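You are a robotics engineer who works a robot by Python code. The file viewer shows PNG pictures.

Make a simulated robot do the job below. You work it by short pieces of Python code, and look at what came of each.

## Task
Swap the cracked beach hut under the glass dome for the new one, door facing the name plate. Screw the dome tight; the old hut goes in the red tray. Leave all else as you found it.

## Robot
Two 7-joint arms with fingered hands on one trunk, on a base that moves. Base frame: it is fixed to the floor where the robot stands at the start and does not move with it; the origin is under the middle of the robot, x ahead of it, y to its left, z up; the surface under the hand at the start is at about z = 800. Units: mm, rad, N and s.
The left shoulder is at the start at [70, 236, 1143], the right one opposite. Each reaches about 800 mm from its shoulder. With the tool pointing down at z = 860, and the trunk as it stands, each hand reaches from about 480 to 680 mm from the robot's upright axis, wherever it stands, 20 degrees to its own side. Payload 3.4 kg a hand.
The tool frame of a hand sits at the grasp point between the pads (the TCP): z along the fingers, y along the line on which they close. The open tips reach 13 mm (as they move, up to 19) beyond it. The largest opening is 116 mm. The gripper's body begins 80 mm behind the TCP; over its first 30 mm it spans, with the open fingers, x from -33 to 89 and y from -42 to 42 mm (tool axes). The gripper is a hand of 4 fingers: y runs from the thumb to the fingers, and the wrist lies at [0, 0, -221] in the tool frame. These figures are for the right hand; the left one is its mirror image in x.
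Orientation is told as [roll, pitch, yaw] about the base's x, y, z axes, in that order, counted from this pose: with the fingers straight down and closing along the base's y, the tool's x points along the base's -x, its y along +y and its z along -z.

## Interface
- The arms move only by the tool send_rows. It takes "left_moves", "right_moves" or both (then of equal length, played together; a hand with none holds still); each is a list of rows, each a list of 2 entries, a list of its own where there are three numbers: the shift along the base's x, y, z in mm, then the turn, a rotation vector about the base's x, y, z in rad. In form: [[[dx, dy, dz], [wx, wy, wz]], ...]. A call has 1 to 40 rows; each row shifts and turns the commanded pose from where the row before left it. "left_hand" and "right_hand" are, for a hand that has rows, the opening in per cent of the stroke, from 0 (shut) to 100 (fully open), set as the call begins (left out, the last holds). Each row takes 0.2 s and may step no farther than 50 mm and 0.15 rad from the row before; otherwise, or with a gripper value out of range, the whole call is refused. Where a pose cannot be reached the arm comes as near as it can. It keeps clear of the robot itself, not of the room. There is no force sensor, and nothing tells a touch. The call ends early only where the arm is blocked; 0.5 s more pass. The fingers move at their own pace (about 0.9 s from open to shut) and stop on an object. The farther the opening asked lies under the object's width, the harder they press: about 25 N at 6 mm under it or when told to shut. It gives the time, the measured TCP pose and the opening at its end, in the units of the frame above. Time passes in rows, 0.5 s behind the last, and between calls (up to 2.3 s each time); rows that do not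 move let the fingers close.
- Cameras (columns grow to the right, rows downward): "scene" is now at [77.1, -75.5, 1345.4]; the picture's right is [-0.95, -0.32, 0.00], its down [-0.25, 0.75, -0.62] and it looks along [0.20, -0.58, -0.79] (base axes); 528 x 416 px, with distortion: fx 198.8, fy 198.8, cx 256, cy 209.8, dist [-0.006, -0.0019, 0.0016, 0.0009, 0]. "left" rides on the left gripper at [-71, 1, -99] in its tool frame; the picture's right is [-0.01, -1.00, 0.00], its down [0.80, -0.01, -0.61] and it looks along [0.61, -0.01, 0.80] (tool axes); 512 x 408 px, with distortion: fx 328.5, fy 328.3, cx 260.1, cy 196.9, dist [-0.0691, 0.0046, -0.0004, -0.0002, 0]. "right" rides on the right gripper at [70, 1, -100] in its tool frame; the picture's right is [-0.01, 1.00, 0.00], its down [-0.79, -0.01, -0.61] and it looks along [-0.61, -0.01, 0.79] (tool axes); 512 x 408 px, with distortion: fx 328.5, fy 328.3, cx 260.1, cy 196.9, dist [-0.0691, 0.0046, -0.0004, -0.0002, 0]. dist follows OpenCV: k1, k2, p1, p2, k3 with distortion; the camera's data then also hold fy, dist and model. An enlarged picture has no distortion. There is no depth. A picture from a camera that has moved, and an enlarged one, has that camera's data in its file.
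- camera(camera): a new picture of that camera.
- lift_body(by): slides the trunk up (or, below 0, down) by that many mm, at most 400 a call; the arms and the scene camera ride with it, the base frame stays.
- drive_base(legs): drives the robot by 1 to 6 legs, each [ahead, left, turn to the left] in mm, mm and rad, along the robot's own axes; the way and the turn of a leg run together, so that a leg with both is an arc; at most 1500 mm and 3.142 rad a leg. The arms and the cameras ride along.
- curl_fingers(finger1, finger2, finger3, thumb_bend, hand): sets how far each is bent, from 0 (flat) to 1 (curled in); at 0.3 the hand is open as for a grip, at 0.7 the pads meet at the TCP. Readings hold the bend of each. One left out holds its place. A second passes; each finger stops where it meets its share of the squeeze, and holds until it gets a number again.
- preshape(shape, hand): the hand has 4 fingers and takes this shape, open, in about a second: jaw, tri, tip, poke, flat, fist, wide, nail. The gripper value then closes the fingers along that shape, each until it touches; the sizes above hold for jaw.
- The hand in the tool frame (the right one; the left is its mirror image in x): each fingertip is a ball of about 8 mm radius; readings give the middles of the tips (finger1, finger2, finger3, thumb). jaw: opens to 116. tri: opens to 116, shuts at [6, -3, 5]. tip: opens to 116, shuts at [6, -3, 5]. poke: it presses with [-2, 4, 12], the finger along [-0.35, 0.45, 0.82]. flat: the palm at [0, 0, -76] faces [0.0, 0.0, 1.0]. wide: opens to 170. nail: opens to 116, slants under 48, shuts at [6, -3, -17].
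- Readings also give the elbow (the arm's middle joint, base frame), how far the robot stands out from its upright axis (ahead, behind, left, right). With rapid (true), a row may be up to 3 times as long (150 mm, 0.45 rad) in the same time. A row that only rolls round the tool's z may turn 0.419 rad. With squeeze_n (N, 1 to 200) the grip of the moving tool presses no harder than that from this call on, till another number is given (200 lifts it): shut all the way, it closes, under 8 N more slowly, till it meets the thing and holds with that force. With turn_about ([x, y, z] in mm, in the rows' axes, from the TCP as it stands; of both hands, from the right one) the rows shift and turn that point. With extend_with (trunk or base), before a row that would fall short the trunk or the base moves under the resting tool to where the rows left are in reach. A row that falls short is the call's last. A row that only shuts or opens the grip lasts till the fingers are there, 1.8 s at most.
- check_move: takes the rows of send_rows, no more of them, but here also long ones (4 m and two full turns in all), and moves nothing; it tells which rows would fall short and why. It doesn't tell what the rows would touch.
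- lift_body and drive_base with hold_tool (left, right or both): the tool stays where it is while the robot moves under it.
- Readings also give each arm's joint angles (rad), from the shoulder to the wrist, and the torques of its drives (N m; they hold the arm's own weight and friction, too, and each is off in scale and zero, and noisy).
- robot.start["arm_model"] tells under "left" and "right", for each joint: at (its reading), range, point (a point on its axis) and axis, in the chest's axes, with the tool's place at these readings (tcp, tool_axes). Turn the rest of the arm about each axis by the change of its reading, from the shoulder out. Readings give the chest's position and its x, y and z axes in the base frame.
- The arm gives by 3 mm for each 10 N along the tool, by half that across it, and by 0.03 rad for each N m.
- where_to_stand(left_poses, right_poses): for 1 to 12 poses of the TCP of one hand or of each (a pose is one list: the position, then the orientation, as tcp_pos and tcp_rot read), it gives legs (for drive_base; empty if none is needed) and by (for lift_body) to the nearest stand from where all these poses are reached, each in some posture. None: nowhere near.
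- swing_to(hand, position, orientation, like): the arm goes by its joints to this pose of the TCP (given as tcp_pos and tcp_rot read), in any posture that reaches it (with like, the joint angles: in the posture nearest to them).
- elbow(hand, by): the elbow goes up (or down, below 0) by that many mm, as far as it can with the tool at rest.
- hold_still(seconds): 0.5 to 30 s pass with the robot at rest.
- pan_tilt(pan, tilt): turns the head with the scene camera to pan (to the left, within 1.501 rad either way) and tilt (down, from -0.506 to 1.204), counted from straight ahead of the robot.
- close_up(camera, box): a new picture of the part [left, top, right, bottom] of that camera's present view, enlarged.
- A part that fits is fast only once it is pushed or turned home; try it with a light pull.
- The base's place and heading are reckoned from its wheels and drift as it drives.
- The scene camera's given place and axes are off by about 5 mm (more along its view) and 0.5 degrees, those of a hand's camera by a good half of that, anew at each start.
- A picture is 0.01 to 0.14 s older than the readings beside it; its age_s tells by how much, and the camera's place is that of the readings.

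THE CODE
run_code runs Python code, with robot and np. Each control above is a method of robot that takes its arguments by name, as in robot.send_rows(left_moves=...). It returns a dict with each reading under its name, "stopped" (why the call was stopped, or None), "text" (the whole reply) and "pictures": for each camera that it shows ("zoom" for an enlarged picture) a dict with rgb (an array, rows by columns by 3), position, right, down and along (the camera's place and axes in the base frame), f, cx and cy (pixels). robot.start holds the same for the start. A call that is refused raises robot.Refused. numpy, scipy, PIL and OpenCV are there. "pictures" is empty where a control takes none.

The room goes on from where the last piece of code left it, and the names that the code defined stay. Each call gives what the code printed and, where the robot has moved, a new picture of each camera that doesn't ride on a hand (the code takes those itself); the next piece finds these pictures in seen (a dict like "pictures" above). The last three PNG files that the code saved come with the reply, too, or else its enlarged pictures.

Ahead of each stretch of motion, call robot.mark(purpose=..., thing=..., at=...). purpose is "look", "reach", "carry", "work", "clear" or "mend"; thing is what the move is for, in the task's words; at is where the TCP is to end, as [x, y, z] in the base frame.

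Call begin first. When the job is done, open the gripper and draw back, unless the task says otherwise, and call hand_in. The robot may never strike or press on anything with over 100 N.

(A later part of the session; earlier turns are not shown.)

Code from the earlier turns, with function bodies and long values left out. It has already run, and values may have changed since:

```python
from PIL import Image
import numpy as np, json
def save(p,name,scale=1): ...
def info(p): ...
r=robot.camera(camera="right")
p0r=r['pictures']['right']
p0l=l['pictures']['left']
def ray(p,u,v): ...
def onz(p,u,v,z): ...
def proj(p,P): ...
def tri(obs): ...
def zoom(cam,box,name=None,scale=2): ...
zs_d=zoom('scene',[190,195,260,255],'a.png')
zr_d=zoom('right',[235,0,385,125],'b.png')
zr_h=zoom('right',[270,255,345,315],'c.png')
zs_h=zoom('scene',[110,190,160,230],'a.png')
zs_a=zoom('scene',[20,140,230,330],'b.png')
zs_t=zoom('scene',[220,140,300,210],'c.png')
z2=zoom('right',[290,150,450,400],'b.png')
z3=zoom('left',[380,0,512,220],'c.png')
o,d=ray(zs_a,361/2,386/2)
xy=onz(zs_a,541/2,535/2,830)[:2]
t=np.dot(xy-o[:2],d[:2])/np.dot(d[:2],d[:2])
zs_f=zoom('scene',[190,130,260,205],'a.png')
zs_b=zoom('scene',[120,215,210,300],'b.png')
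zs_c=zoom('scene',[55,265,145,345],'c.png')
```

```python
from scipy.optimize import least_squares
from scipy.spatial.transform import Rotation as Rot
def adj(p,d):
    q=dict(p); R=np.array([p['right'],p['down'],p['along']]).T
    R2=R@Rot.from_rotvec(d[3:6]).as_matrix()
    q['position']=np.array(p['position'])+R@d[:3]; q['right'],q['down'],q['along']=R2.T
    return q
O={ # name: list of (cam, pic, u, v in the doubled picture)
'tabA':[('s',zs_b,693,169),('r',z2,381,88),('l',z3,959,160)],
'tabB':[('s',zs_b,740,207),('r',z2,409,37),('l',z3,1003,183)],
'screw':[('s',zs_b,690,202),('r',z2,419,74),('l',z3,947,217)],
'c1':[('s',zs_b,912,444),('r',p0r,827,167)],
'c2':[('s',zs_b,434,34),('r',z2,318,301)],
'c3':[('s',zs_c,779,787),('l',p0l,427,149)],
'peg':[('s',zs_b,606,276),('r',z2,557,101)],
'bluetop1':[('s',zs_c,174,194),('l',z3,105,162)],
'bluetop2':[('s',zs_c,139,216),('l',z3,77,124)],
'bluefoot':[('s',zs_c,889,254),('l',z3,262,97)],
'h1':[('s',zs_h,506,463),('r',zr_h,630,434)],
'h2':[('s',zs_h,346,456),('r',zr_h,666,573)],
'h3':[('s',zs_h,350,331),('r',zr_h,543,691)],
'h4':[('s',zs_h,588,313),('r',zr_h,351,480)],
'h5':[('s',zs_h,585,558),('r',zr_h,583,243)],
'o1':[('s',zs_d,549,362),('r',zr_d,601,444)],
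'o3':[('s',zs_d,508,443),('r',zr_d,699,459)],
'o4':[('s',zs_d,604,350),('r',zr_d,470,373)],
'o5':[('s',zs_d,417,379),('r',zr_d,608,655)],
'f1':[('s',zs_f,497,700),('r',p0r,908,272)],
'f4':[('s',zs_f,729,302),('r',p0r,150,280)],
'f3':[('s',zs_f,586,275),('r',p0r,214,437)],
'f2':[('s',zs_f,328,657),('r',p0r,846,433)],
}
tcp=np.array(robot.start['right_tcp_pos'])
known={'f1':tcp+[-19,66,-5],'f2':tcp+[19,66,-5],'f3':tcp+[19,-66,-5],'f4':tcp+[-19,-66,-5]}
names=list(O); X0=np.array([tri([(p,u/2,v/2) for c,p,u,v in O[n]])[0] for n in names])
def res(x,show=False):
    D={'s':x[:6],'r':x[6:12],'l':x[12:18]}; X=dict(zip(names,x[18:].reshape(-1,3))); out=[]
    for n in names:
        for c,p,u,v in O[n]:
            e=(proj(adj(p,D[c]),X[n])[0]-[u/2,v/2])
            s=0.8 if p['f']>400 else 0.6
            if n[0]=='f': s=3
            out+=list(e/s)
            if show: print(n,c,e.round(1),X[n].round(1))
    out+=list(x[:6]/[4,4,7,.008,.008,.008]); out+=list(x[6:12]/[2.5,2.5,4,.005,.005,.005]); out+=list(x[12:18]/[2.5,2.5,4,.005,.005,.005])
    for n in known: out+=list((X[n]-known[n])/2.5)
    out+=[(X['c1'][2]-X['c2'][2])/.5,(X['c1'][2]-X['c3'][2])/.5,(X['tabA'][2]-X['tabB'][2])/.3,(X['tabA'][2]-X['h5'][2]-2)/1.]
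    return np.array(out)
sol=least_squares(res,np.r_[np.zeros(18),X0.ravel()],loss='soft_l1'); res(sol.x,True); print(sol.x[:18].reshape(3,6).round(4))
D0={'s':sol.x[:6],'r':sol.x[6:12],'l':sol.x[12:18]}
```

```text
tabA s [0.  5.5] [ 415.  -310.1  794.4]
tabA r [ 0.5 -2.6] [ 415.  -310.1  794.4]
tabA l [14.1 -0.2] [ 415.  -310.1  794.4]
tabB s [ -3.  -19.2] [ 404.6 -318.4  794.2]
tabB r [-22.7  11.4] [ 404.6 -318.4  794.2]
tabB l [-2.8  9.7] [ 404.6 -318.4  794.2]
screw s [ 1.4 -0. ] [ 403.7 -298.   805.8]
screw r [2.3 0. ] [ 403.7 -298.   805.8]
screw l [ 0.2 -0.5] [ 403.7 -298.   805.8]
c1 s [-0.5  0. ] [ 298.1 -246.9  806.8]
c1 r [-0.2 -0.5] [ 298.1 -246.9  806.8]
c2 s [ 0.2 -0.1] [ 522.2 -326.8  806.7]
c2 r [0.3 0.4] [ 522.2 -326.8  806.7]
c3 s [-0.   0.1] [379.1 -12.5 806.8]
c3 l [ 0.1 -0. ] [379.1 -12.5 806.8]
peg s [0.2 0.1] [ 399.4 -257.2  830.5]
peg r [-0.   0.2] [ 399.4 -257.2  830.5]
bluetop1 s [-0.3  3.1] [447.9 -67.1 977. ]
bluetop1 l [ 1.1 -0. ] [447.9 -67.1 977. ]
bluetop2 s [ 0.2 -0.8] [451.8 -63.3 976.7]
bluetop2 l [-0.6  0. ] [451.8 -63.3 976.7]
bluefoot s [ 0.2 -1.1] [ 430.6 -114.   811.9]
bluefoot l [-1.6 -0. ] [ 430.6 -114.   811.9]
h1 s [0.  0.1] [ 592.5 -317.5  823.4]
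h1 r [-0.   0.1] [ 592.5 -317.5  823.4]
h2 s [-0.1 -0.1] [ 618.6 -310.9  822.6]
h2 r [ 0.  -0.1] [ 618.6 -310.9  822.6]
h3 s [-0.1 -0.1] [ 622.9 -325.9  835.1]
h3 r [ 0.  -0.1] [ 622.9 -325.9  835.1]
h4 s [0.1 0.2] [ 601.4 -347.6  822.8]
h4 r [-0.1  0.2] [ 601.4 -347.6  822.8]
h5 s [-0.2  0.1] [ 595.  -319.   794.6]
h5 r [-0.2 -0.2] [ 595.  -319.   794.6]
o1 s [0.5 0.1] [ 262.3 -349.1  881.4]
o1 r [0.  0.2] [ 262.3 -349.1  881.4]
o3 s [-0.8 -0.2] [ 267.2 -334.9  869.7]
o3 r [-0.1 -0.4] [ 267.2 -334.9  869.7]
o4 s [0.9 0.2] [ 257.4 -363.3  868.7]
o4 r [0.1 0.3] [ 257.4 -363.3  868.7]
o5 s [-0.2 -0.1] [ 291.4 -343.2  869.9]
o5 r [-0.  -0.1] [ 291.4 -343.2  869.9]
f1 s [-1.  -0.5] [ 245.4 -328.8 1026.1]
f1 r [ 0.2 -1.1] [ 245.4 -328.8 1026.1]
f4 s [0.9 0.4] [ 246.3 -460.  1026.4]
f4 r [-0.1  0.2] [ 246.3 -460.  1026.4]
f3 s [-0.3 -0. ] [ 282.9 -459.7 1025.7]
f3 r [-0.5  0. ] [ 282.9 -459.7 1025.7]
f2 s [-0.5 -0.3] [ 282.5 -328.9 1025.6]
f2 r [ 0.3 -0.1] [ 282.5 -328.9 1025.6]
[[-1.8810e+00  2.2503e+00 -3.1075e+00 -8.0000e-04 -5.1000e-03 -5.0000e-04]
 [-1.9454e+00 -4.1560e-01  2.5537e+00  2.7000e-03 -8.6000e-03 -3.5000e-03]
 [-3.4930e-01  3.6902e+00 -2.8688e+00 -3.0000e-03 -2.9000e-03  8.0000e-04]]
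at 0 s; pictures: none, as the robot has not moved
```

```python
O['tabA'][2]=('l',z3,1003,183); O['tabB'][2]=('l',z3,932,270)
del O['bluetop1']
names=list(O); X0=np.array([tri([(p,u/2,v/2) for c,p,u,v in O[n]])[0] for n in names])
sol=least_squares(res,np.r_[np.zeros(18),X0.ravel()],loss='soft_l1'); res(sol.x,True); print(sol.x[:18].reshape(3,6).round(4))
D0={'s':sol.x[:6],'r':sol.x[6:12],'l':sol.x[12:18]}
```

```text
tabA s [0.1 0.3] [ 412.6 -310.6  802.3]
tabA r [-0.  -0.3] [ 412.6 -310.6  802.3]
tabA l [ 0.1 -0.2] [ 412.6 -310.6  802.3]
tabB s [0. 0.] [ 390.7 -303.1  802.3]
tabB r [-0.1  0.4] [ 390.7 -303.1  802.3]
tabB l [-0.   0.1] [ 390.7 -303.1  802.3]
screw s [0.1 0.4] [ 404.8 -298.   805.4]
screw r [-0.1  0.3] [ 404.8 -298.   805.4]
screw l [0.1 0.1] [ 404.8 -298.   805.4]
c1 s [-0.3 -0.2] [ 297.6 -246.   809.3]
c1 r [ 0.1 -0.3] [ 297.6 -246.   809.3]
c2 s [-0.1  0.3] [ 520.2 -326.3  809.4]
c2 r [-0.4 -0.1] [ 520.2 -326.3  809.4]
c3 s [-0.1 -0.1] [379.9 -12.9 809.2]
c3 l [-0.1  0.1] [379.9 -12.9 809.2]
peg s [0.2 0.1] [ 398.4 -256.6  833.1]
peg r [-0.   0.3] [ 398.4 -256.6  833.1]
bluetop2 s [-0.1  0.2] [452.4 -63.6 977.9]
bluetop2 l [ 0.2 -0. ] [452.4 -63.6 977.9]
bluefoot s [ 0.1 -0.7] [ 431.3 -114.2  812.8]
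bluefoot l [-0.8 -0. ] [ 431.3 -114.2  812.8]
h1 s [0. 0.] [ 588.1 -316.8  828.1]
h1 r [-0.  0.] [ 588.1 -316.8  828.1]
h2 s [-0.  -0.1] [ 613.7 -310.2  827.5]
h2 r [ 0.  -0.1] [ 613.7 -310.2  827.5]
h3 s [-0.  -0.1] [ 617.9 -325.2  839.8]
h3 r [ 0. -0.] [ 617.9 -325.2  839.8]
h4 s [0.1 0.2] [ 596.6 -346.6  827.6]
h4 r [-0.   0.1] [ 596.6 -346.6  827.6]
h5 s [-0.1 -0.2] [ 590.1 -318.1  800.1]
h5 r [ 0.1 -0.1] [ 590.1 -318.1  800.1]
o1 s [0.5 0.1] [ 262.1 -348.4  881.9]
o1 r [0.  0.2] [ 262.1 -348.4  881.9]
o3 s [-0.7 -0.2] [ 267.  -334.2  870.4]
o3 r [-0.  -0.3] [ 267.  -334.2  870.4]
o4 s [0.6 0.1] [ 257.3 -362.6  869.2]
o4 r [0.1 0.3] [ 257.3 -362.6  869.2]
o5 s [-0.4 -0.1] [ 291.2 -342.5  870.8]
o5 r [-0.  -0.2] [ 291.2 -342.5  870.8]
f1 s [-0.4 -0.4] [ 245.5 -328.4 1026.1]
f1 r [ 0.1 -0.6] [ 245.5 -328.4 1026.1]
f4 s [ 0.7 -0.1] [ 246.1 -460.2 1026.3]
f4 r [ 0.1 -0. ] [ 246.1 -460.2 1026.3]
f3 s [-0.7 -0.3] [ 282.6 -459.8 1025.7]
f3 r [-0.4 -0.2] [ 282.6 -459.8 1025.7]
f2 s [-0.3 -0.2] [ 282.7 -328.6 1025.8]
f2 r [ 0.1 -0. ] [ 282.7 -328.6 1025.8]
[[-4.2249e+00  2.6627e+00 -4.0941e+00 -1.2000e-03 -9.0000e-04  3.9000e-03]
 [-2.7450e+00 -6.2240e-01  1.9235e+00  1.0000e-03 -3.2000e-03 -1.7000e-03]
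 [-1.2800e-02  3.4443e+00 -2.8817e+00 -2.5000e-03 -1.9000e-03 -3.3000e-03]]
at 0 s; pictures: none, as the robot has not moved
```

```python
from PIL import ImageDraw
from scipy.ndimage import map_coordinates, gaussian_filter
S_d=adj(zs_d,D0['s']); R_d=adj(zr_d,D0['r'])
def circ(c,r,z,n=180,a0=0,a1=2*np.pi):
    a=np.linspace(a0,a1,n); return np.stack([c[0]+r*np.cos(a),c[1]+r*np.sin(a),np.full(n,z)],1)
def overlay(p,curves,name,scale=2):
    im=Image.fromarray(p['rgb']).resize((p['rgb'].shape[1]*scale,p['rgb'].shape[0]*scale),Image.LANCZOS); d=ImageDraw.Draw(im)
    cols=['red','lime','cyan','magenta','yellow','white','blue']
    for i,c in enumerate(curves):
        uv=(proj(p,c)+0.5)*scale-0.5
        if len(uv)>40:
            for q in uv: d.ellipse([q[0]-1,q[1]-1,q[0]+1,q[1]+1],fill=cols[i%7])
        else: d.line([tuple(q) for q in uv],fill=cols[i%7],width=1)
    im.save(name)
def fitcirc(obs,x0):
    def f(x):
        return np.array([np.linalg.norm(onz(p,u/2,v/2,x[3])[:2]-x[:2])-x[2] for p,pts in obs for u,v in pts])
    s=least_squares(f,x0); return s.x.round(2),np.abs(s.fun).max().round(2)
print('ring top outer',fitcirc([(S_d,[(389,440),(420,507),(510,545),(600,520),(655,460),(663,410),(630,350),(400,395)]),(R_d,[(297,480),(330,355),(430,252),(540,221),(660,265),(735,390),(700,560),(480,675),(350,615)])],[274,-352,32,850]))
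print('step top',fitcirc([(S_d,[(326,490),(380,595),(510,646),(650,605),(741,450),(700,350)]),(R_d,[(180,430),(250,210),(400,85),(540,56),(720,120),(833,320),(230,620)])],[274,-352,50,830]))
print('base top',fitcirc([(S_d,[(278,530),(300,440),(350,375),(560,287),(700,317),(790,410),(370,680),(520,738),(650,712)]),(R_d,[(83,380),(130,590),(280,735),(430,784),(905,300),(860,540),(870,140)])],[274,-352,65,815]))
```

```text
ring top outer (array([ 274.23, -352.65,   29.23,  846.12]), np.float64(0.52))
step top (array([ 274.06, -352.76,   45.34,  832.44]), np.float64(0.54))
base top (array([ 273.32, -352.74,   58.82,  817.96]), np.float64(2.24))
at 0 s; pictures: none, as the robot has not moved
```

```python
C=np.array([274.2,-352.7])
def sph_fit(obs,x0):
    def f(x):
        out=[]
        for p,pts in obs:
            for u,v in pts:
                o,d=ray(p,u/2,v/2); w=np.r_[C,x[0]]-o; out.append(np.linalg.norm(w-d*(w@d))-x[1])
        return np.array(out)
    s=least_squares(f,x0); return s.x.round(2),s.fun.round(2)
print(sph_fit([(S_d,[(359,300),(395,220),(495,176),(590,210),(630,270)]),(R_d,[(812,540),(790,660),(690,780),(550,813),(420,770)])],[880,26]))
def cyl_r(p,u,v):
    o,d=ray(p,u/2,v/2); n=np.array([-d[1],d[0]]); n/=np.linalg.norm(n); return abs((C-o[:2])@n)
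print([cyl_r(S_d,*q) for q in [(372,375),(645,330),(278,530),(812,520)]])
print('plate',[onz(S_d,653/2,716/2,z) for z in (812,814,816)])
# plate's edge on the cylinder
for u,v in [(653,716),(658,741),(686,703)]:
    o,d=ray(S_d,u/2,v/2)
    for R_ in (59,60):
        a=d[:2]@d[:2]; b=2*d[:2]@(o[:2]-C); c=(o[:2]-C)@(o[:2]-C)-R_**2; t=(-b-np.sqrt(b*b-4*a*c))/(2*a); P=o+t*d; print(P.round(1),np.degrees(np.arctan2(*(P[:2]-C)[::-1])).round(1))
cur=[circ(C,29.3,846),circ(C,45.3,832.4),circ(C,59,817),circ(C,59,800),circ(C,29.3,833),circ(C,26,880)]
overlay(S_d,cur,'a.png'); overlay(R_d,cur,'b.png')
```

```text
(array([888.98,  27.84]), array([ 0.26,  0.07, -0.38, -0.39, -0.23, -0.01,  0.35,  0.72, -0.2 ,
       -0.18]))
[np.float64(27.987098348173987), np.float64(28.418698987709874), np.float64(55.93556159328762), np.float64(59.69946522527669)]
plate [array([ 231.45208391, -312.74920202,  812.        ]), array([ 230.88449706, -311.84084575,  814.        ]), array([ 230.3169102 , -310.93248949,  816.        ])]
[ 231.2 -312.3  812.9] 136.8
[ 230.6 -311.4  814.9] 136.6
[ 231.1 -312.4  801.3] 136.9
[ 230.6 -311.5  803.3] 136.6
[ 226.2 -318.4  810.9] 144.4
[ 225.7 -317.4  812.9] 144.0
at 0 s; pictures: a.png, b.png
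```

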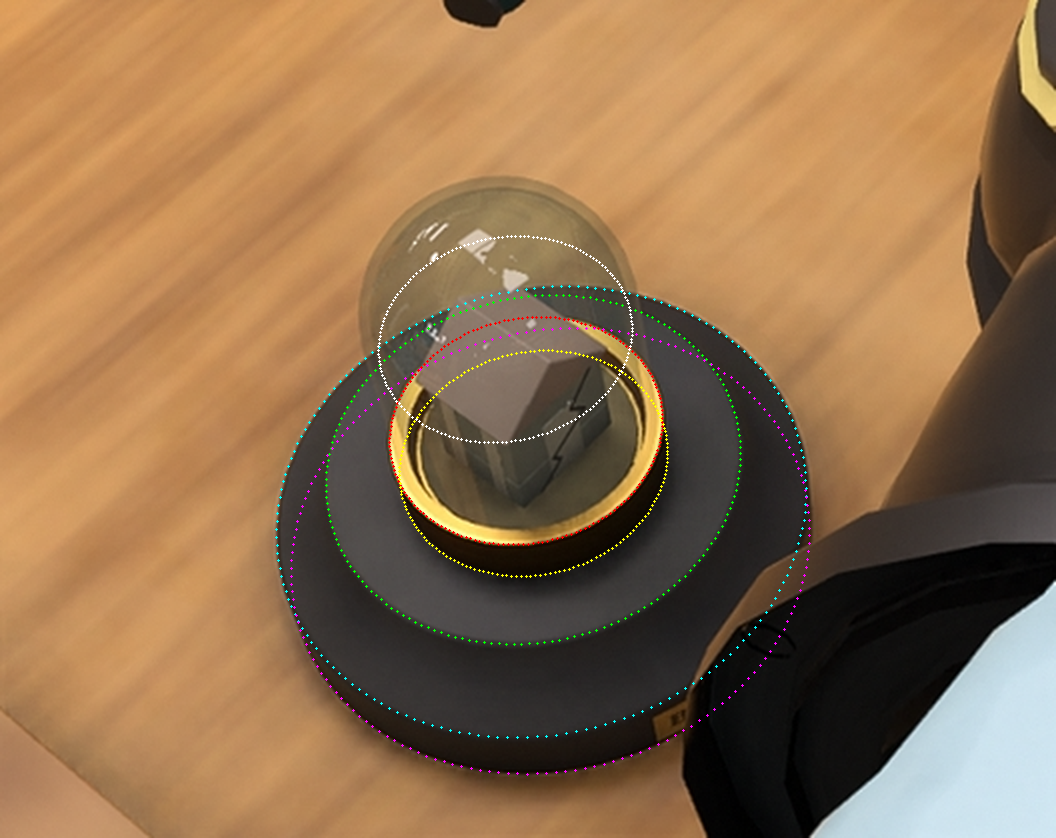

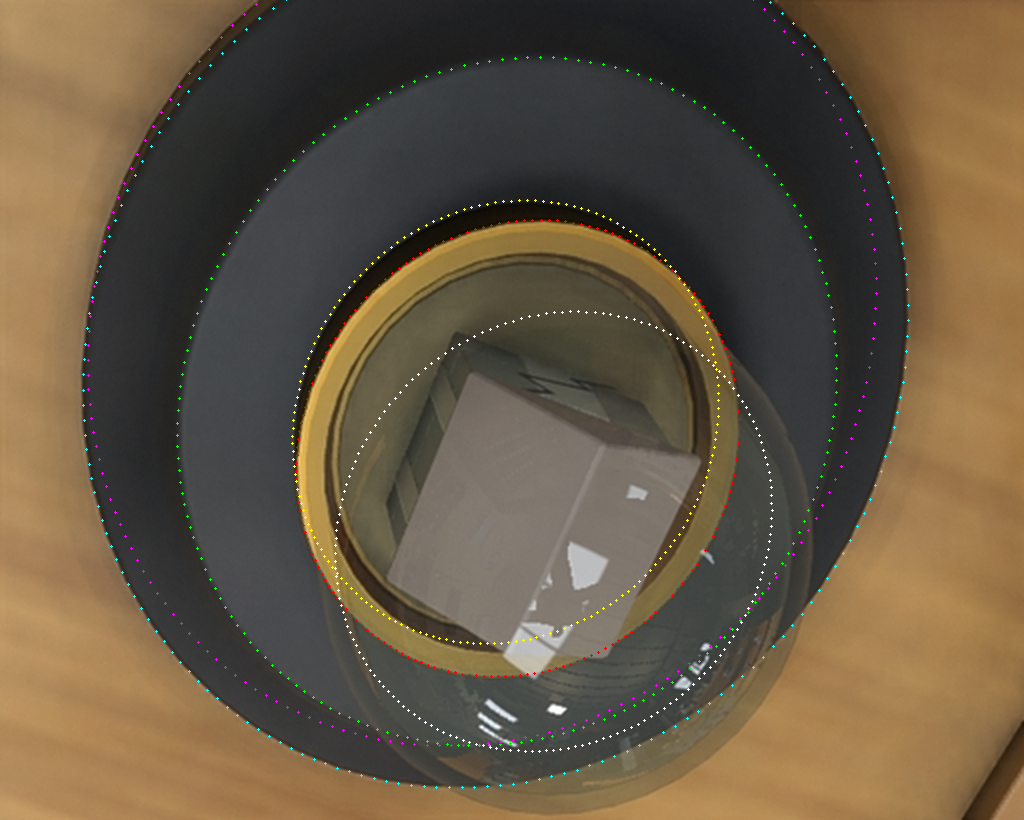

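```python
AM=robot.start['arm_model']
def fk(q,side='right',chest=None):
    m=AM[side]; T=np.eye(4); pts=[]
    for i in range(7):
        a=np.array(m['axis'][i]); a=a/np.linalg.norm(a); p=np.array(m['point'][i]); pts.append((T@np.r_[p,1])[:3])
        R=Rot.from_rotvec(a*(q[i]-m['at'][i])).as_matrix(); Ti=np.eye(4); Ti[:3,:3]=R; Ti[:3,3]=p-R@p; T=T@Ti
    tcp=(T@np.r_[m['tcp'],1])[:3]; Rt=T[:3,:3]@np.array(m['tool_axes']).T
    ch=np.array([2.,-1.3,1143.1]) if chest is None else np.array(chest)
    return tcp+ch,Rt,np.array(pts)+ch
q=np.array(AM['right']['at'])
for q4 in (0.035,0.3,0.6,1.0,2.0,2.2,2.37,2.51):
    q[3]=q4; _,_,P=fk(q); print(q4,np.linalg.norm(P[5]-P[1]).round(1))
rows=[[[10,41.7,-60],[0,0,-1.4]],[[0,0,-90],[0,0,-1.4]],[[0,0,0],[0,0,-1.2]],[[0,0,0],[0,0,2.8]],[[0,0,0],[0,0,2.7]]]
print(robot.check_move(right_moves=rows)['text'])
```

```text
0.035 577.9
0.3 579.1
0.6 568.3
1.0 534.1
2.0 360.9
2.2 314.0
2.37 271.7
2.51 235.5
every row is in reach
right fingertips at the last pose, as now bent (base frame): [[206.0, -366.0, 877.0], [209.0, -328.0, 876.0], [340.0, -337.0, 876.0], [338.0, -375.0, 876.0]]
at 0 s; pictures: scene
```

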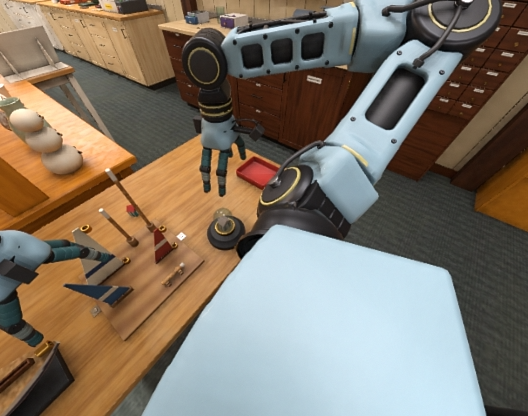

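```python
for m in (0,3,6,10,15,25):
    rows=[[[10-m*.87,41.7+m*.5,-60],[0,0,0]],[[0,0,-49],[0,0,0]],[[0,0,-42],[0,0,0]]]
    print(m,robot.check_move(right_moves=rows)['text'][:400],'\n')
```

```text
0 every row is in reach
right fingertips at the last pose, as now bent (base frame): [[254.0, -286.0, 876.0], [292.0, -286.0, 875.0], [292.0, -418.0, 875.0], [254.0, -418.0, 875.0]] 

3 right hand would fall short: row 2 (row 2: joint 4 at its end (1 is at the shoulder); short by 25.0 mm and 0.0 rad; another posture of the arm reaches the last pose; with extend_with the robot looks for a place from which the rows are in reach)
right fingertips at the last pose, as now bent (base frame): [[251.0, -284.0, 876.0], [289.0, -284.0, 875.0], [290.0, -416.0, 875.0], [252.0, -416.0, 875.0 

6 right hand would fall short: row 2, 3 (row 2: joint 4 at its end (1 is at the shoulder); short by 49.0 mm and 0.0 rad; the last pose is in reach with the trunk moved by 50.0 mm; with extend_with the robot looks for a place from which the rows are in reach)
right fingertips at the last pose, as now bent (base frame): [[249.0, -283.0, 876.0], [287.0, -283.0, 875.0], [287.0, -415.0, 875.0], [249.0, - 

10 right hand would fall short: row 1, 2, 3 (row 1: joint 4 at its end (1 is at the shoulder); short by 9.0 mm and 0.0 rad; the last pose is in reach with the trunk moved by 50.0 mm; with extend_with the robot looks for a place from which the rows are in reach)
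right fingertips at the last pose, as now bent (base frame): [[245.0, -281.0, 876.0], [283.0, -281.0, 875.0], [283.0, -413.0, 875.0], [245.0, 

15 right hand would fall short: row 1, 2, 3 (row 1: joint 4 at its end (1 is at the shoulder); short by 18.0 mm and 0.0 rad; the last pose is in reach with the trunk moved by 50.0 mm; with extend_with the robot looks for a place from which the rows are in reach)
right fingertips at the last pose, as now bent (base frame): [[241.0, -278.0, 876.0], [279.0, -278.0, 875.0], [279.0, -410.0, 875.0], [241.0 

25 right hand would fall short: row 1, 2, 3 (row 1: joint 4 at its end (1 is at the shoulder); short by 30.0 mm and 0.0 rad; the last pose is in reach with the trunk moved by 100.0 mm; with extend_with the robot looks for a place from which the rows are in reach)
right fingertips at the last pose, as now bent (base frame): [[232.0, -273.0, 876.0], [270.0, -273.0, 875.0], [270.0, -405.0, 875.0], [232.
at 0 s; pictures: scene
```

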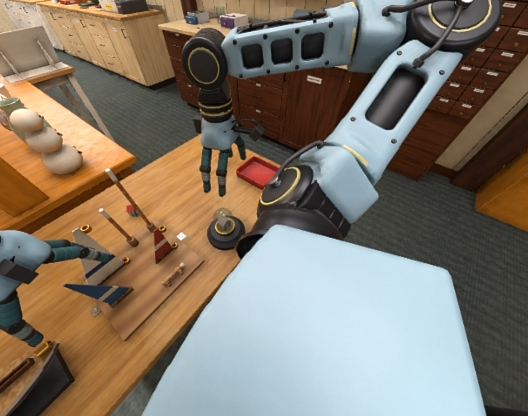

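```python
robot.mark(purpose="reach",thing="glass dome",at=[274,-353,880])
r=robot.drive_base(legs=[[-60,0,0]]); print(r['text'])
def shot(cam,P,half,name=None,scale=2):
    full=robot.camera(camera=cam)['pictures'][cam]
    u,v=proj(full,P)[0]; H,W=full['rgb'].shape[:2]
    box=[int(max(0,u-half)),int(max(0,v-half*0.8)),int(min(W,u+half)),int(min(H,v+half*0.8))]
    return full,zoom(cam,box,name,scale)
f1s,z1s=shot('scene',np.r_[C,850],38,'a.png'); f1r,z1r=shot('right',np.r_[C,850],80,'b.png'); print(info(f1r),info(f1s))
```

```text
t: 1.9
left_tcp_pos: [348.1, -59.8, 1020.9]
left_tcp_rot: [0.001, 0.003, 0.0]
left_finger_gap: 116.2
left_shape: jaw
left_bend: [0.3, 0.3, 0.3, 0.3]
left_fingertips: [[-18.7, 66.5, 4.7], [19.4, 65.8, 4.9], [19.2, -65.5, 5.0], [-19.0, -66.3, 4.5]]
left_joint angles: [1.576, 0.07, -1.271, 1.529, -1.578, 1.871, -0.112]
left_joint torques: [11.81, 1.01, 5.45, 0.53, -0.07, -0.01, -0.12]
left_elbow: [286.0, 226.7, 1154.5]
right_tcp_pos: [204.1, -394.4, 1030.9]
right_tcp_rot: [0.001, 0.002, 0.0]
right_finger_gap: 116.0
right_shape: jaw
right_bend: [0.3, 0.3, 0.3, 0.3]
right_fingertips: [[19.1, 66.0, 5.0], [-19.1, 65.7, 5.2], [-19.3, -66.0, 5.2], [19.5, -65.7, 5.2]]
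right_joint angles: [0.791, 2.313, -0.611, 2.372, 2.143, -1.428, -1.306]
right_joint torques: [0.97, 5.78, 4.28, -2.58, -0.1, -0.02, 0.09]
right_elbow: [-96.5, -449.9, 1281.0]
trunk travel left (down, up): [-650.0, 290.0]
robot x, y, heading: [-60.6, -1.8, 0.004]
stands out: [502.0, 263.0, 297.0, 523.0]
chest position: [-57.1, -1.6, 1144.2]
chest axes: [[1.0, -0.0001, -0.0014], [0.0001, 1.0, 0.0015], [0.0014, -0.0015, 1.0]]
head pan, tilt: [-1.244, 0.906]
{'position': array([ 135.1, -394. , 1128.5]), 'right': array([0.0078, 1.    , 0.0017]), 'down': array([ 0.796 , -0.0073,  0.6053]), 'along': array([ 0.6053, -0.0033, -0.796 ]), 'f': 328.5, 'cx': 260.1, 'cy': 196.9, 'fy': 328.3, 'dist': array([-0.0691,  0.0046, -0.0004, -0.0002,  0.    ]), 'model': 'radial', 'age_s': 0.025, 'rgb': (408, 512, 3)} {'position': array([  17.5,  -75.4, 1345.4]), 'right': array([-9.475e-01, -3.197e-01,  8.000e-04]), 'down': array([-0.2524,  0.7465, -0.6157]), 'along': array([ 0.1962, -0.5836, -0.788 ]), 'f': 198.8, 'cx': 256.0, 'cy': 209.8, 'fy': 198.8, 'dist': array([-0.006 , -0.0019,  0.0016,  0.0009,  0.    ]), 'model': 'radial', 'age_s': 0.043, 'rgb': (416, 528, 3)}
at 2 s; pictures: scene, a.png, b.png
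```

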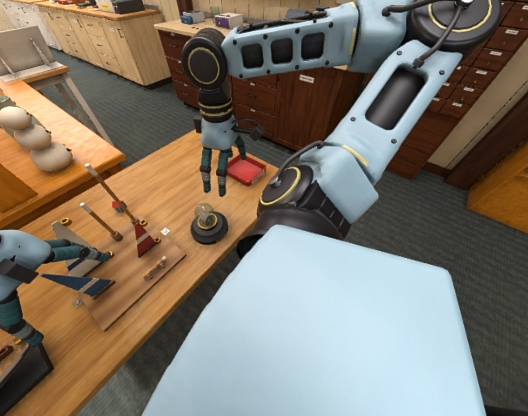

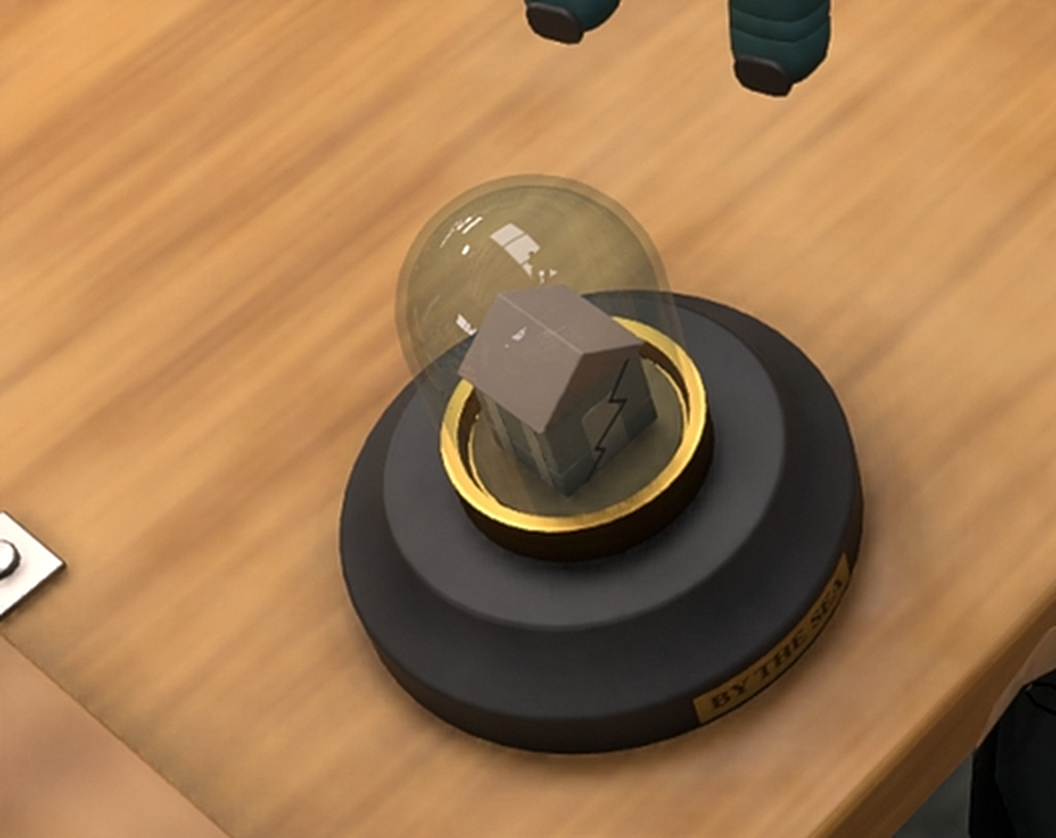

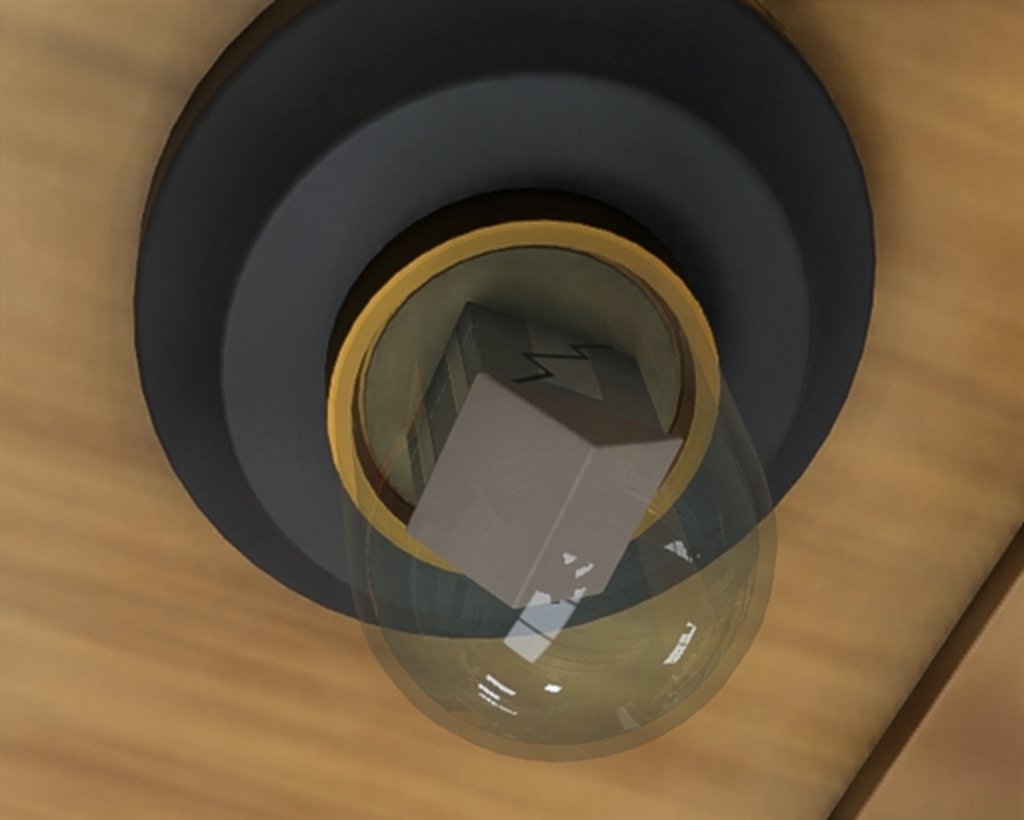

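```python
S1=adj(z1s,D0['s']); R1=adj(z1r,D0['r'])
print('ring top outer',fitcirc([(S1,[(440,432),(480,503),(560,532),(640,510),(700,450),(707,405),(670,340)]),(R1,[(328,410),(350,325),(430,247),(540,220),(640,250),(719,390),(400,550)])],[274,-352,32,850]))
print('step top',fitcirc([(S1,[(384,485),(440,590),(560,631),(700,590),(786,440),(750,350)]),(R1,[(223,370),(270,200),(400,97),(540,73),(720,140),(811,320)])],[274,-352,50,830]))
def oncyl(p,u,v,c,R_):
    o,d=ray(p,u,v); a=d[:2]@d[:2]; b=2*d[:2]@(o[:2]-c); cc=(o[:2]-c)@(o[:2]-c)-R_**2; t=(-b-np.sqrt(max(0,b*b-4*a*cc)))/(2*a); P=o+t*d; return P.round(1),np.degrees(np.arctan2(*(P[:2]-c)[::-1])).round(1)%360
for u,v in [(693,700),(699,724),(845,553),(849,580)]: print(oncyl(S1,u/2,v/2,C,59.5), np.degrees(np.arctan2(*(onz(S1,u/2,v/2,814 if v in(700,553) else 802)[:2]-C)[::-1]))%360)
for nm,a,b in [('apex front',(583,354),(592,446)),('apex back',(498,295),(516,607)),('eave front +y',(540,432),(683,438)),('eave front -y',(642,342),(478,373)),('bottom front +y',(568,495),(636,357)),('bottom front -y',(657,416),(469,302))]:
    print(nm,tri([(S1,a[0]/2,a[1]/2),(R1,b[0]/2,b[1]/2)]))
```

```text
ring top outer (array([ 275.08, -354.57,   29.45,  842.62]), np.float64(1.17))
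step top (array([ 275.  , -354.47,   45.58,  827.7 ]), np.float64(0.86))
(array([ 230.8, -312. ,  812.2]), np.float64(136.8)) 136.74267877102193
(array([ 231.1, -311.7,  801.5]), np.float64(136.5)) 136.44349936162692
(array([ 215.1, -359.2,  809.8]), np.float64(186.3)) 183.9890699338865
(array([ 215. , -358.3,  799.4]), np.float64(185.4)) 183.98521103112427
apex front (array([ 262.95943161, -350.0761256 ,  878.93324903]), [np.float64(0.0020102257112610913), np.float64(0.0020102257111790068)])
apex back (array([ 287.59879717, -358.34888095,  879.27913416]), [np.float64(0.07485586032135963), np.float64(0.07485586032110862)])
eave front +y (array([ 267.94086889, -335.38465385,  867.46623099]), [np.float64(0.20439437777313166), np.float64(0.2043943777732298)])
eave front -y (array([ 258.29879046, -364.37765123,  866.72166092]), [np.float64(0.18591900134332187), np.float64(0.18591900134318212)])
bottom front +y (array([ 268.55107271, -337.52191209,  839.69355486]), [np.float64(0.13284425129565877), np.float64(0.13284425129570968)])
bottom front -y (array([ 259.38278869, -363.10369375,  839.83415224]), [np.float64(0.05728188860994777), np.float64(0.0572818886100731)])
at 2 s; pictures: none, as the robot has not moved
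```

```python
LOG=[]
cmd={'p':np.array([204.1,-394.4,1031.0]),'R':Rot.identity()}
def Rz(a): return Rot.from_rotvec([0,0,a])
def state(r):
    Rm=Rot.from_euler('xyz',r['right_tcp_rot']); e=(Rm*cmd['R'].inv()).as_rotvec()
    print('t',r['t'],'stopped',r['stopped'],'tcp',r['right_tcp_pos'],'rot',r['right_tcp_rot'],'\n cmd',cmd['p'].round(1),'err',(np.array(r['right_tcp_pos'])-cmd['p']).round(1),e.round(3),'gap',r['right_finger_gap'],
      '\n q',r['right_joint angles'],'\n tq',r['right_joint torques'],'\n tips',r['right_fingertips'],'elbow',r['right_elbow'],'chest',r['chest position'])
def send(rows,hand=None,**kw):
    rows=[[[float(x) for x in a],[float(x) for x in b]] for a,b in rows]
    if hand is not None: kw['right_hand']=float(hand)
    r=robot.send_rows(right_moves=rows,**kw)
    for a,b in rows: cmd['p']=cmd['p']+a; cmd['R']=Rot.from_rotvec(b)*cmd['R']
    LOG.append((cmd['p'].copy(),cmd['R'],r)); state(r)
    if r['stopped']: print(r['text'])
    return r
def ease(n):
    t=np.linspace(0,1,n+1); return np.diff(t*t*(3-2*t))
def line(dp,w,n,e=True):
    ws=ease(n) if e else np.full(n,1/n)
    return [[np.array(dp,float)*k,np.array(w,float)/n] for k in ws]
C=np.array([274.6,-353.6])
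robot.mark(purpose="reach",thing="glass dome",at=[274.6,-353.6,878])
rows=line(np.r_[C,955]-cmd['p'],[0,0,-3.1],21)
print(robot.check_move(right_moves=[[list(a),list(b)] for a,b in rows])['text'][:200])
r=send(rows,hand=70)
f2r,z2r=shot('right',np.r_[C,850],110,'b.png'); print(info(f2r))
```

```text
every row is in reach
right fingertips at the last pose, as now bent (base frame): [[296.0, -417.0, 951.0], [258.0, -419.0, 951.0], [253.0, -287.0, 950.0], [291.0, -285.0, 950.0]]
t 7.5 stopped None tcp [273.2, -352.4, 956.1] rot [-0.003, -0.001, -3.103] 
 cmd [ 274.6 -353.6  955. ] err [-1.4  1.2  1.1] [ 0.003  0.001 -0.003] gap 81.8 
 q [0.115, 2.283, -0.267, 2.309, 2.079, -1.042, 1.988] 
 tq [4.47, 7.68, 4.26, -1.92, -0.11, 0.09, 0.11] 
 tips [[19.2, 48.2, 4.5], [-19.8, 47.3, 4.6], [-19.4, -48.4, 5.0], [18.4, -49.6, 4.7]] elbow [16.3, -446.2, 1320.7] chest [-57.8, -2.0, 1142.9]
{'position': array([ 343.2, -350.9, 1053. ]), 'right': array([ 0.032 , -0.9995, -0.0023]), 'down': array([-0.7945, -0.0269,  0.6067]), 'along': array([-0.6064, -0.0176, -0.795 ]), 'f': 328.5, 'cx': 260.1, 'cy': 196.9, 'fy': 328.3, 'dist': array([-0.0691,  0.0046, -0.0004, -0.0002,  0.    ]), 'model': 'radial', 'age_s': 0.041, 'rgb': (408, 512, 3)}
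at 8 s; pictures: scene, b.png
```

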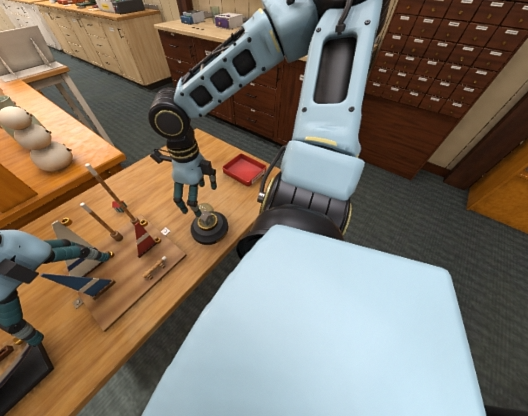

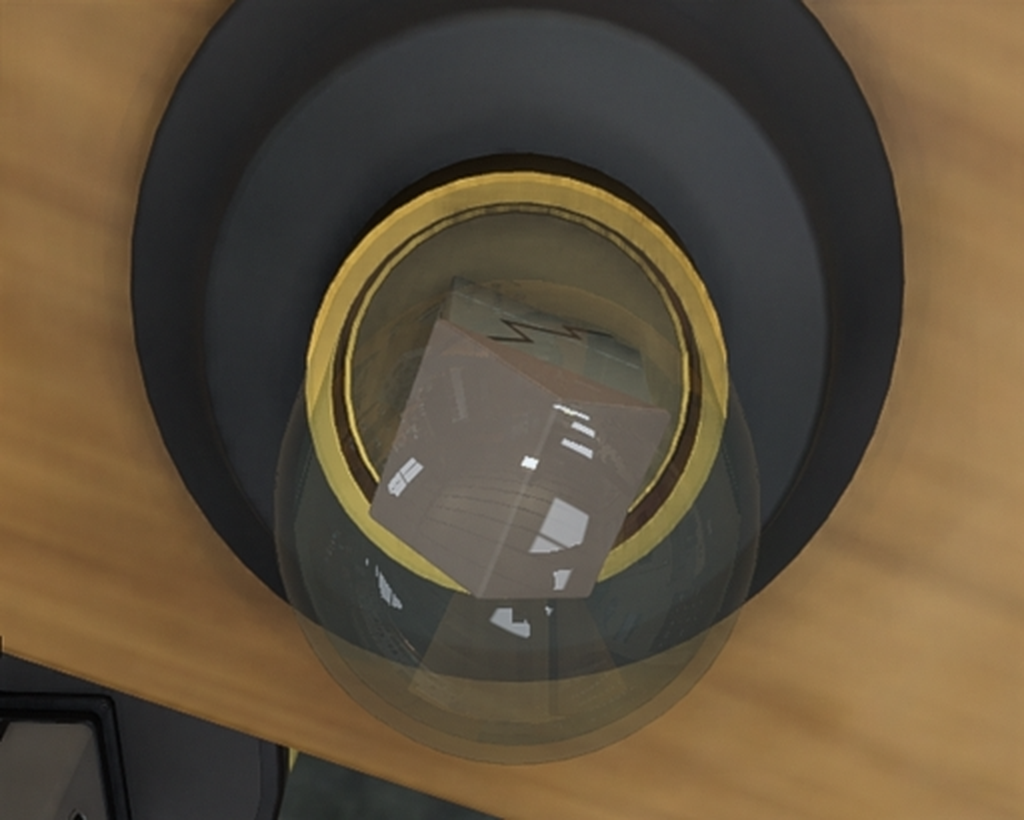

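```python
def edges(p,curve,center,chan,sign,rng=6,thr=3,sig=0.8):
    img=gaussian_filter(chan(p['rgb'].astype(float)),sig); uv=proj(p,curve); 
    t=np.gradient(uv,axis=0); n=np.stack([t[:,1],-t[:,0]],1); n/=np.linalg.norm(n,axis=1)[:,None]
    c=proj(p,center)[0]; n*=np.sign(((uv-c)*n).sum(1))[:,None]
    s=np.arange(-rng,rng+.01,.25); out=[]; H,W=img.shape
    for q,m in zip(uv,n):
        P=q+s[:,None]*m
        if P[:,0].min()<1 or P[:,1].min()<1 or P[:,0].max()>W-2 or P[:,1].max()>H-2: continue
        g=np.gradient(map_coordinates(img,[P[:,1],P[:,0]],order=3),.25); g=g*sign if sign else abs(g); k=g.argmax()
        if g[k]>thr and 0<k<len(s)-1: out.append(P[k])
    return np.array(out)
gold=lambda a:a[...,0]-a[...,2]
gray=lambda a:a.mean(2)
def fit1(p,pts,z,x0):
    f=lambda x:np.array([np.linalg.norm(onz(p,u,v,z)[:2]-x[:2])-x[2] for u,v in pts])
    s=least_squares(f,x0,loss='cauchy',f_scale=.1); return s.x,s.fun
RP=[zr_d,z1r,z2r]; E=[]
for p in RP:
    q=adj(p,D0['r']); x=np.r_[C,29.4]
    for it in range(2):
        pts=edges(q,circ(x[:2],x[2],845,120),np.r_[x[:2],845],gold,-1,rng=10 if it==0 else 3,thr=8); x,f=fit1(q,pts,845,x)
    ring=pts[abs(f)<.25]; print('ring',x.round(2),len(pts),len(ring),np.std(f[abs(f)<.25]).round(3))
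    x[2]=45.3
    for it in range(2):
        pts=edges(q,circ(x[:2],x[2],831,120),np.r_[x[:2],831],gray,-1,rng=6 if it==0 else 3,thr=1.5); x,f=fit1(q,pts,831,x)
    step=pts[abs(f)<.25]; print('step',x.round(2),len(pts),len(step),np.std(f[abs(f)<.25]).round(3)); E.append((ring,step))
overlay(adj(z2r,D0['r']),[circ(x[:2],x[2],831)],'a.png')
```

```text
ring [ 274.48 -352.59   29.32] 115 115 0.048
step [ 274.75 -352.26   45.39] 110 84 0.116
ring [ 274.14 -354.76   29.23] 101 100 0.052
step [ 274.49 -354.58   45.19] 104 74 0.09
ring [ 275.4  -350.21   29.14] 107 107 0.043
step [ 275.67 -349.98   45.02] 107 98 0.119
at 8 s; pictures: a.png
```

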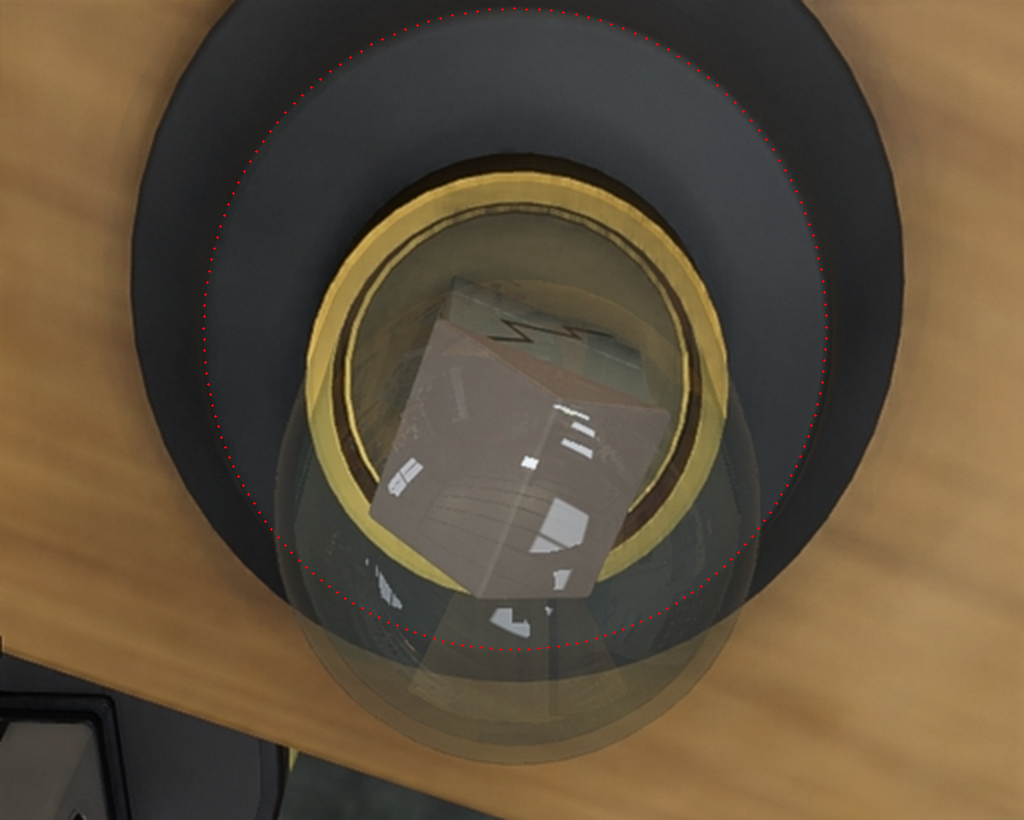

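```python
C=np.array([274.9,-352.2])
CC=np.array([275.5,-352.7]) # commanded xy over the axis
r=send(line(np.r_[CC,877]-cmd['p'],[0,0,-0.84],7))
f3r=robot.camera(camera='right')['pictures']['right']; save(f3r,'a.png',2)
q=adj(f3r,D0['r']); x=np.r_[C,29.25]
for it in range(2):
    pts=edges(q,circ(x[:2],x[2],845,120),np.r_[x[:2],845],gold,-1,rng=10 if it==0 else 3,thr=8); x,f=fit1(q,pts,845,x)
print(x,len(pts),(abs(f)<.25).sum(),f3r['position'])
f3s,z3s=shot('scene',np.r_[C,850],38,'b.png')
```

```text
t 9.5 stopped None tcp [274.5, -351.1, 878.1] rot [0.003, -0.001, 2.342] 
 cmd [ 275.5 -352.7  877. ] err [-1.   1.6  1.1] [-0.001  0.003 -0.001] gap 81.8 
 q [-0.234, 2.386, -0.255, 2.304, 1.988, -0.702, 2.899] 
 tq [6.17, 7.13, 3.13, -1.36, -0.1, 0.05, 0.11] 
 tips [[19.2, 48.2, 4.5], [-19.8, 47.3, 4.6], [-19.4, -48.4, 5.0], [18.4, -49.6, 4.7]] elbow [83.3, -429.1, 1325.5] chest [-57.6, -2.0, 1142.9]
[ 277.1031513  -351.65383059   29.07500119] 64 63 [ 323.1 -401.8  976.4]
at 10 s; pictures: scene, a.png, b.png
```

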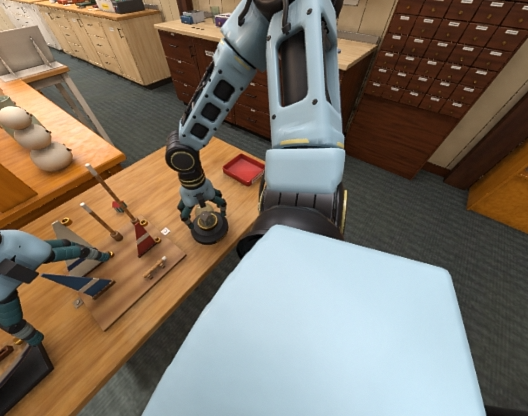

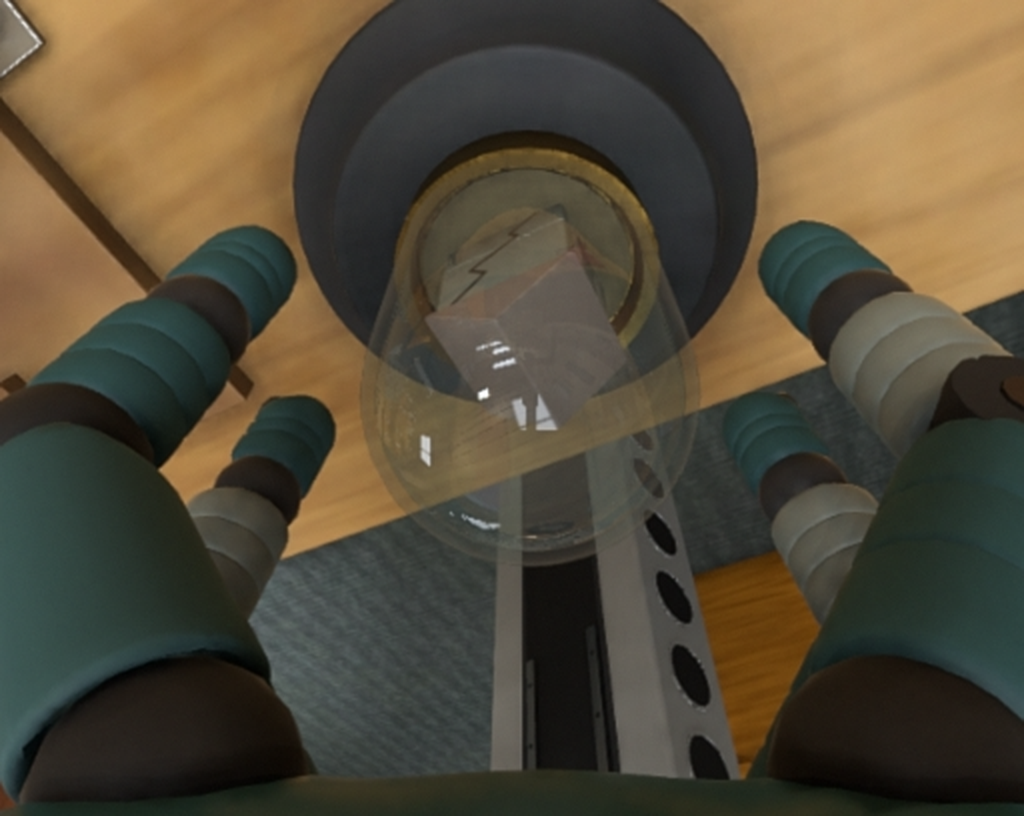

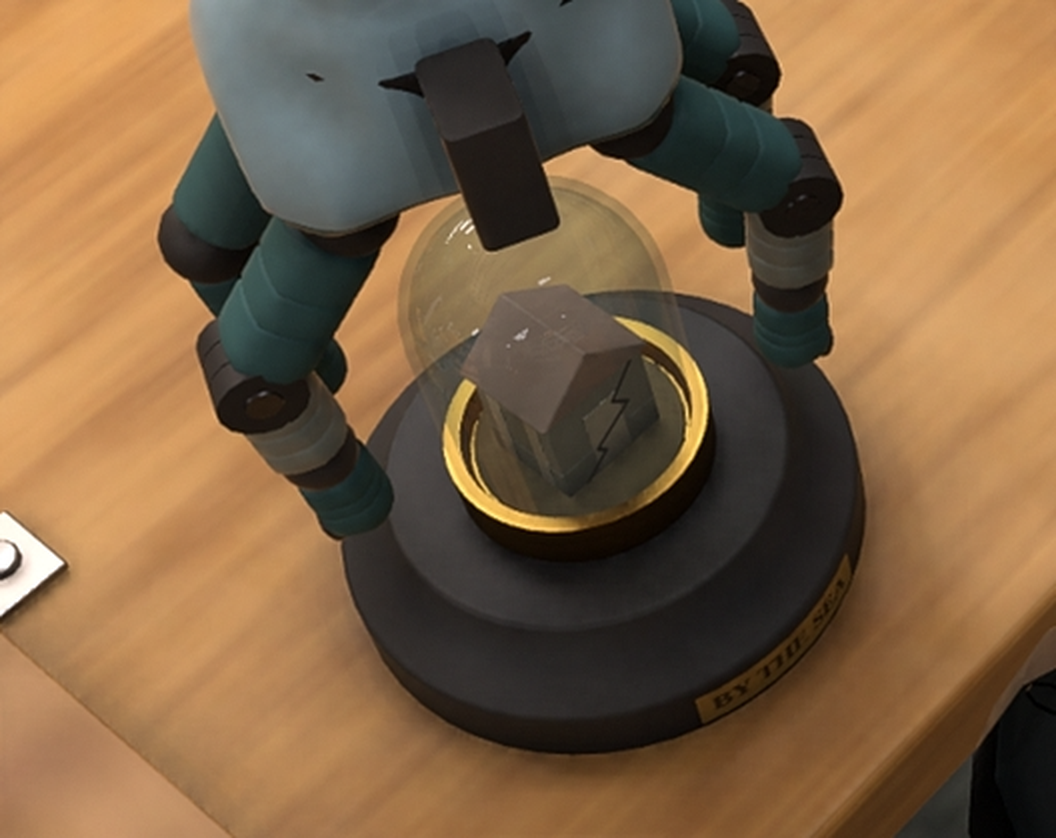

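```python
r=send([[[0,0,0],[0,0,0]]],hand=0,squeeze_n=22)
robot.mark(purpose="work",thing="glass dome",at=[275,-352,880])
r=send(line([0,0,0.1],[0,0,0.27],3,False))
BOX=[170,190,246,251]
def sview(name='b.png',box=None): return zoom('scene',box or BOX,name)
f4s,z4s=shot('scene',np.r_[274.6,-353.6,850],38,'b.png'); f4r=robot.camera(camera='right')['pictures']['right']; save(f4r,'a.png',2)
```

```text
t 11.8 stopped None tcp [274.6, -351.0, 877.0] rot [0.003, -0.002, 2.348] 
 cmd [ 275.5 -352.7  877. ] err [-0.9  1.7  0. ] [-0.001  0.004  0.005] gap 41.1 
 q [-0.237, 2.384, -0.253, 2.304, 1.986, -0.702, 2.896] 
 tq [6.38, 6.76, 3.36, -2.53, -0.16, -0.2, 0.18] 
 tips [[18.3, 29.7, 5.2], [-19.4, 28.4, 4.1], [-18.6, -25.6, 3.7], [19.4, -28.2, 4.1]] elbow [82.0, -427.6, 1324.8] chest [-55.1, -2.6, 1143.8]
t 13.0 stopped None tcp [274.1, -351.2, 877.0] rot [0.006, -0.004, 2.609] 
 cmd [ 275.5 -352.7  877.1] err [-1.4  1.5 -0.1] [-0.003  0.006 -0.004] gap 40.4 
 q [-0.222, 2.332, -0.244, 2.302, 1.939, -0.75, 2.662] 
 tq [7.53, 6.77, 4.1, -2.21, -0.44, 0.39, -0.1] 
 tips [[18.7, 28.5, 3.2], [-18.2, 27.4, 3.8], [-18.6, -25.6, 3.7], [19.4, -28.2, 4.4]] elbow [78.5, -440.6, 1317.8] chest [-57.5, -2.8, 1143.6]
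at 13 s; pictures: scene, b.png, a.png
```

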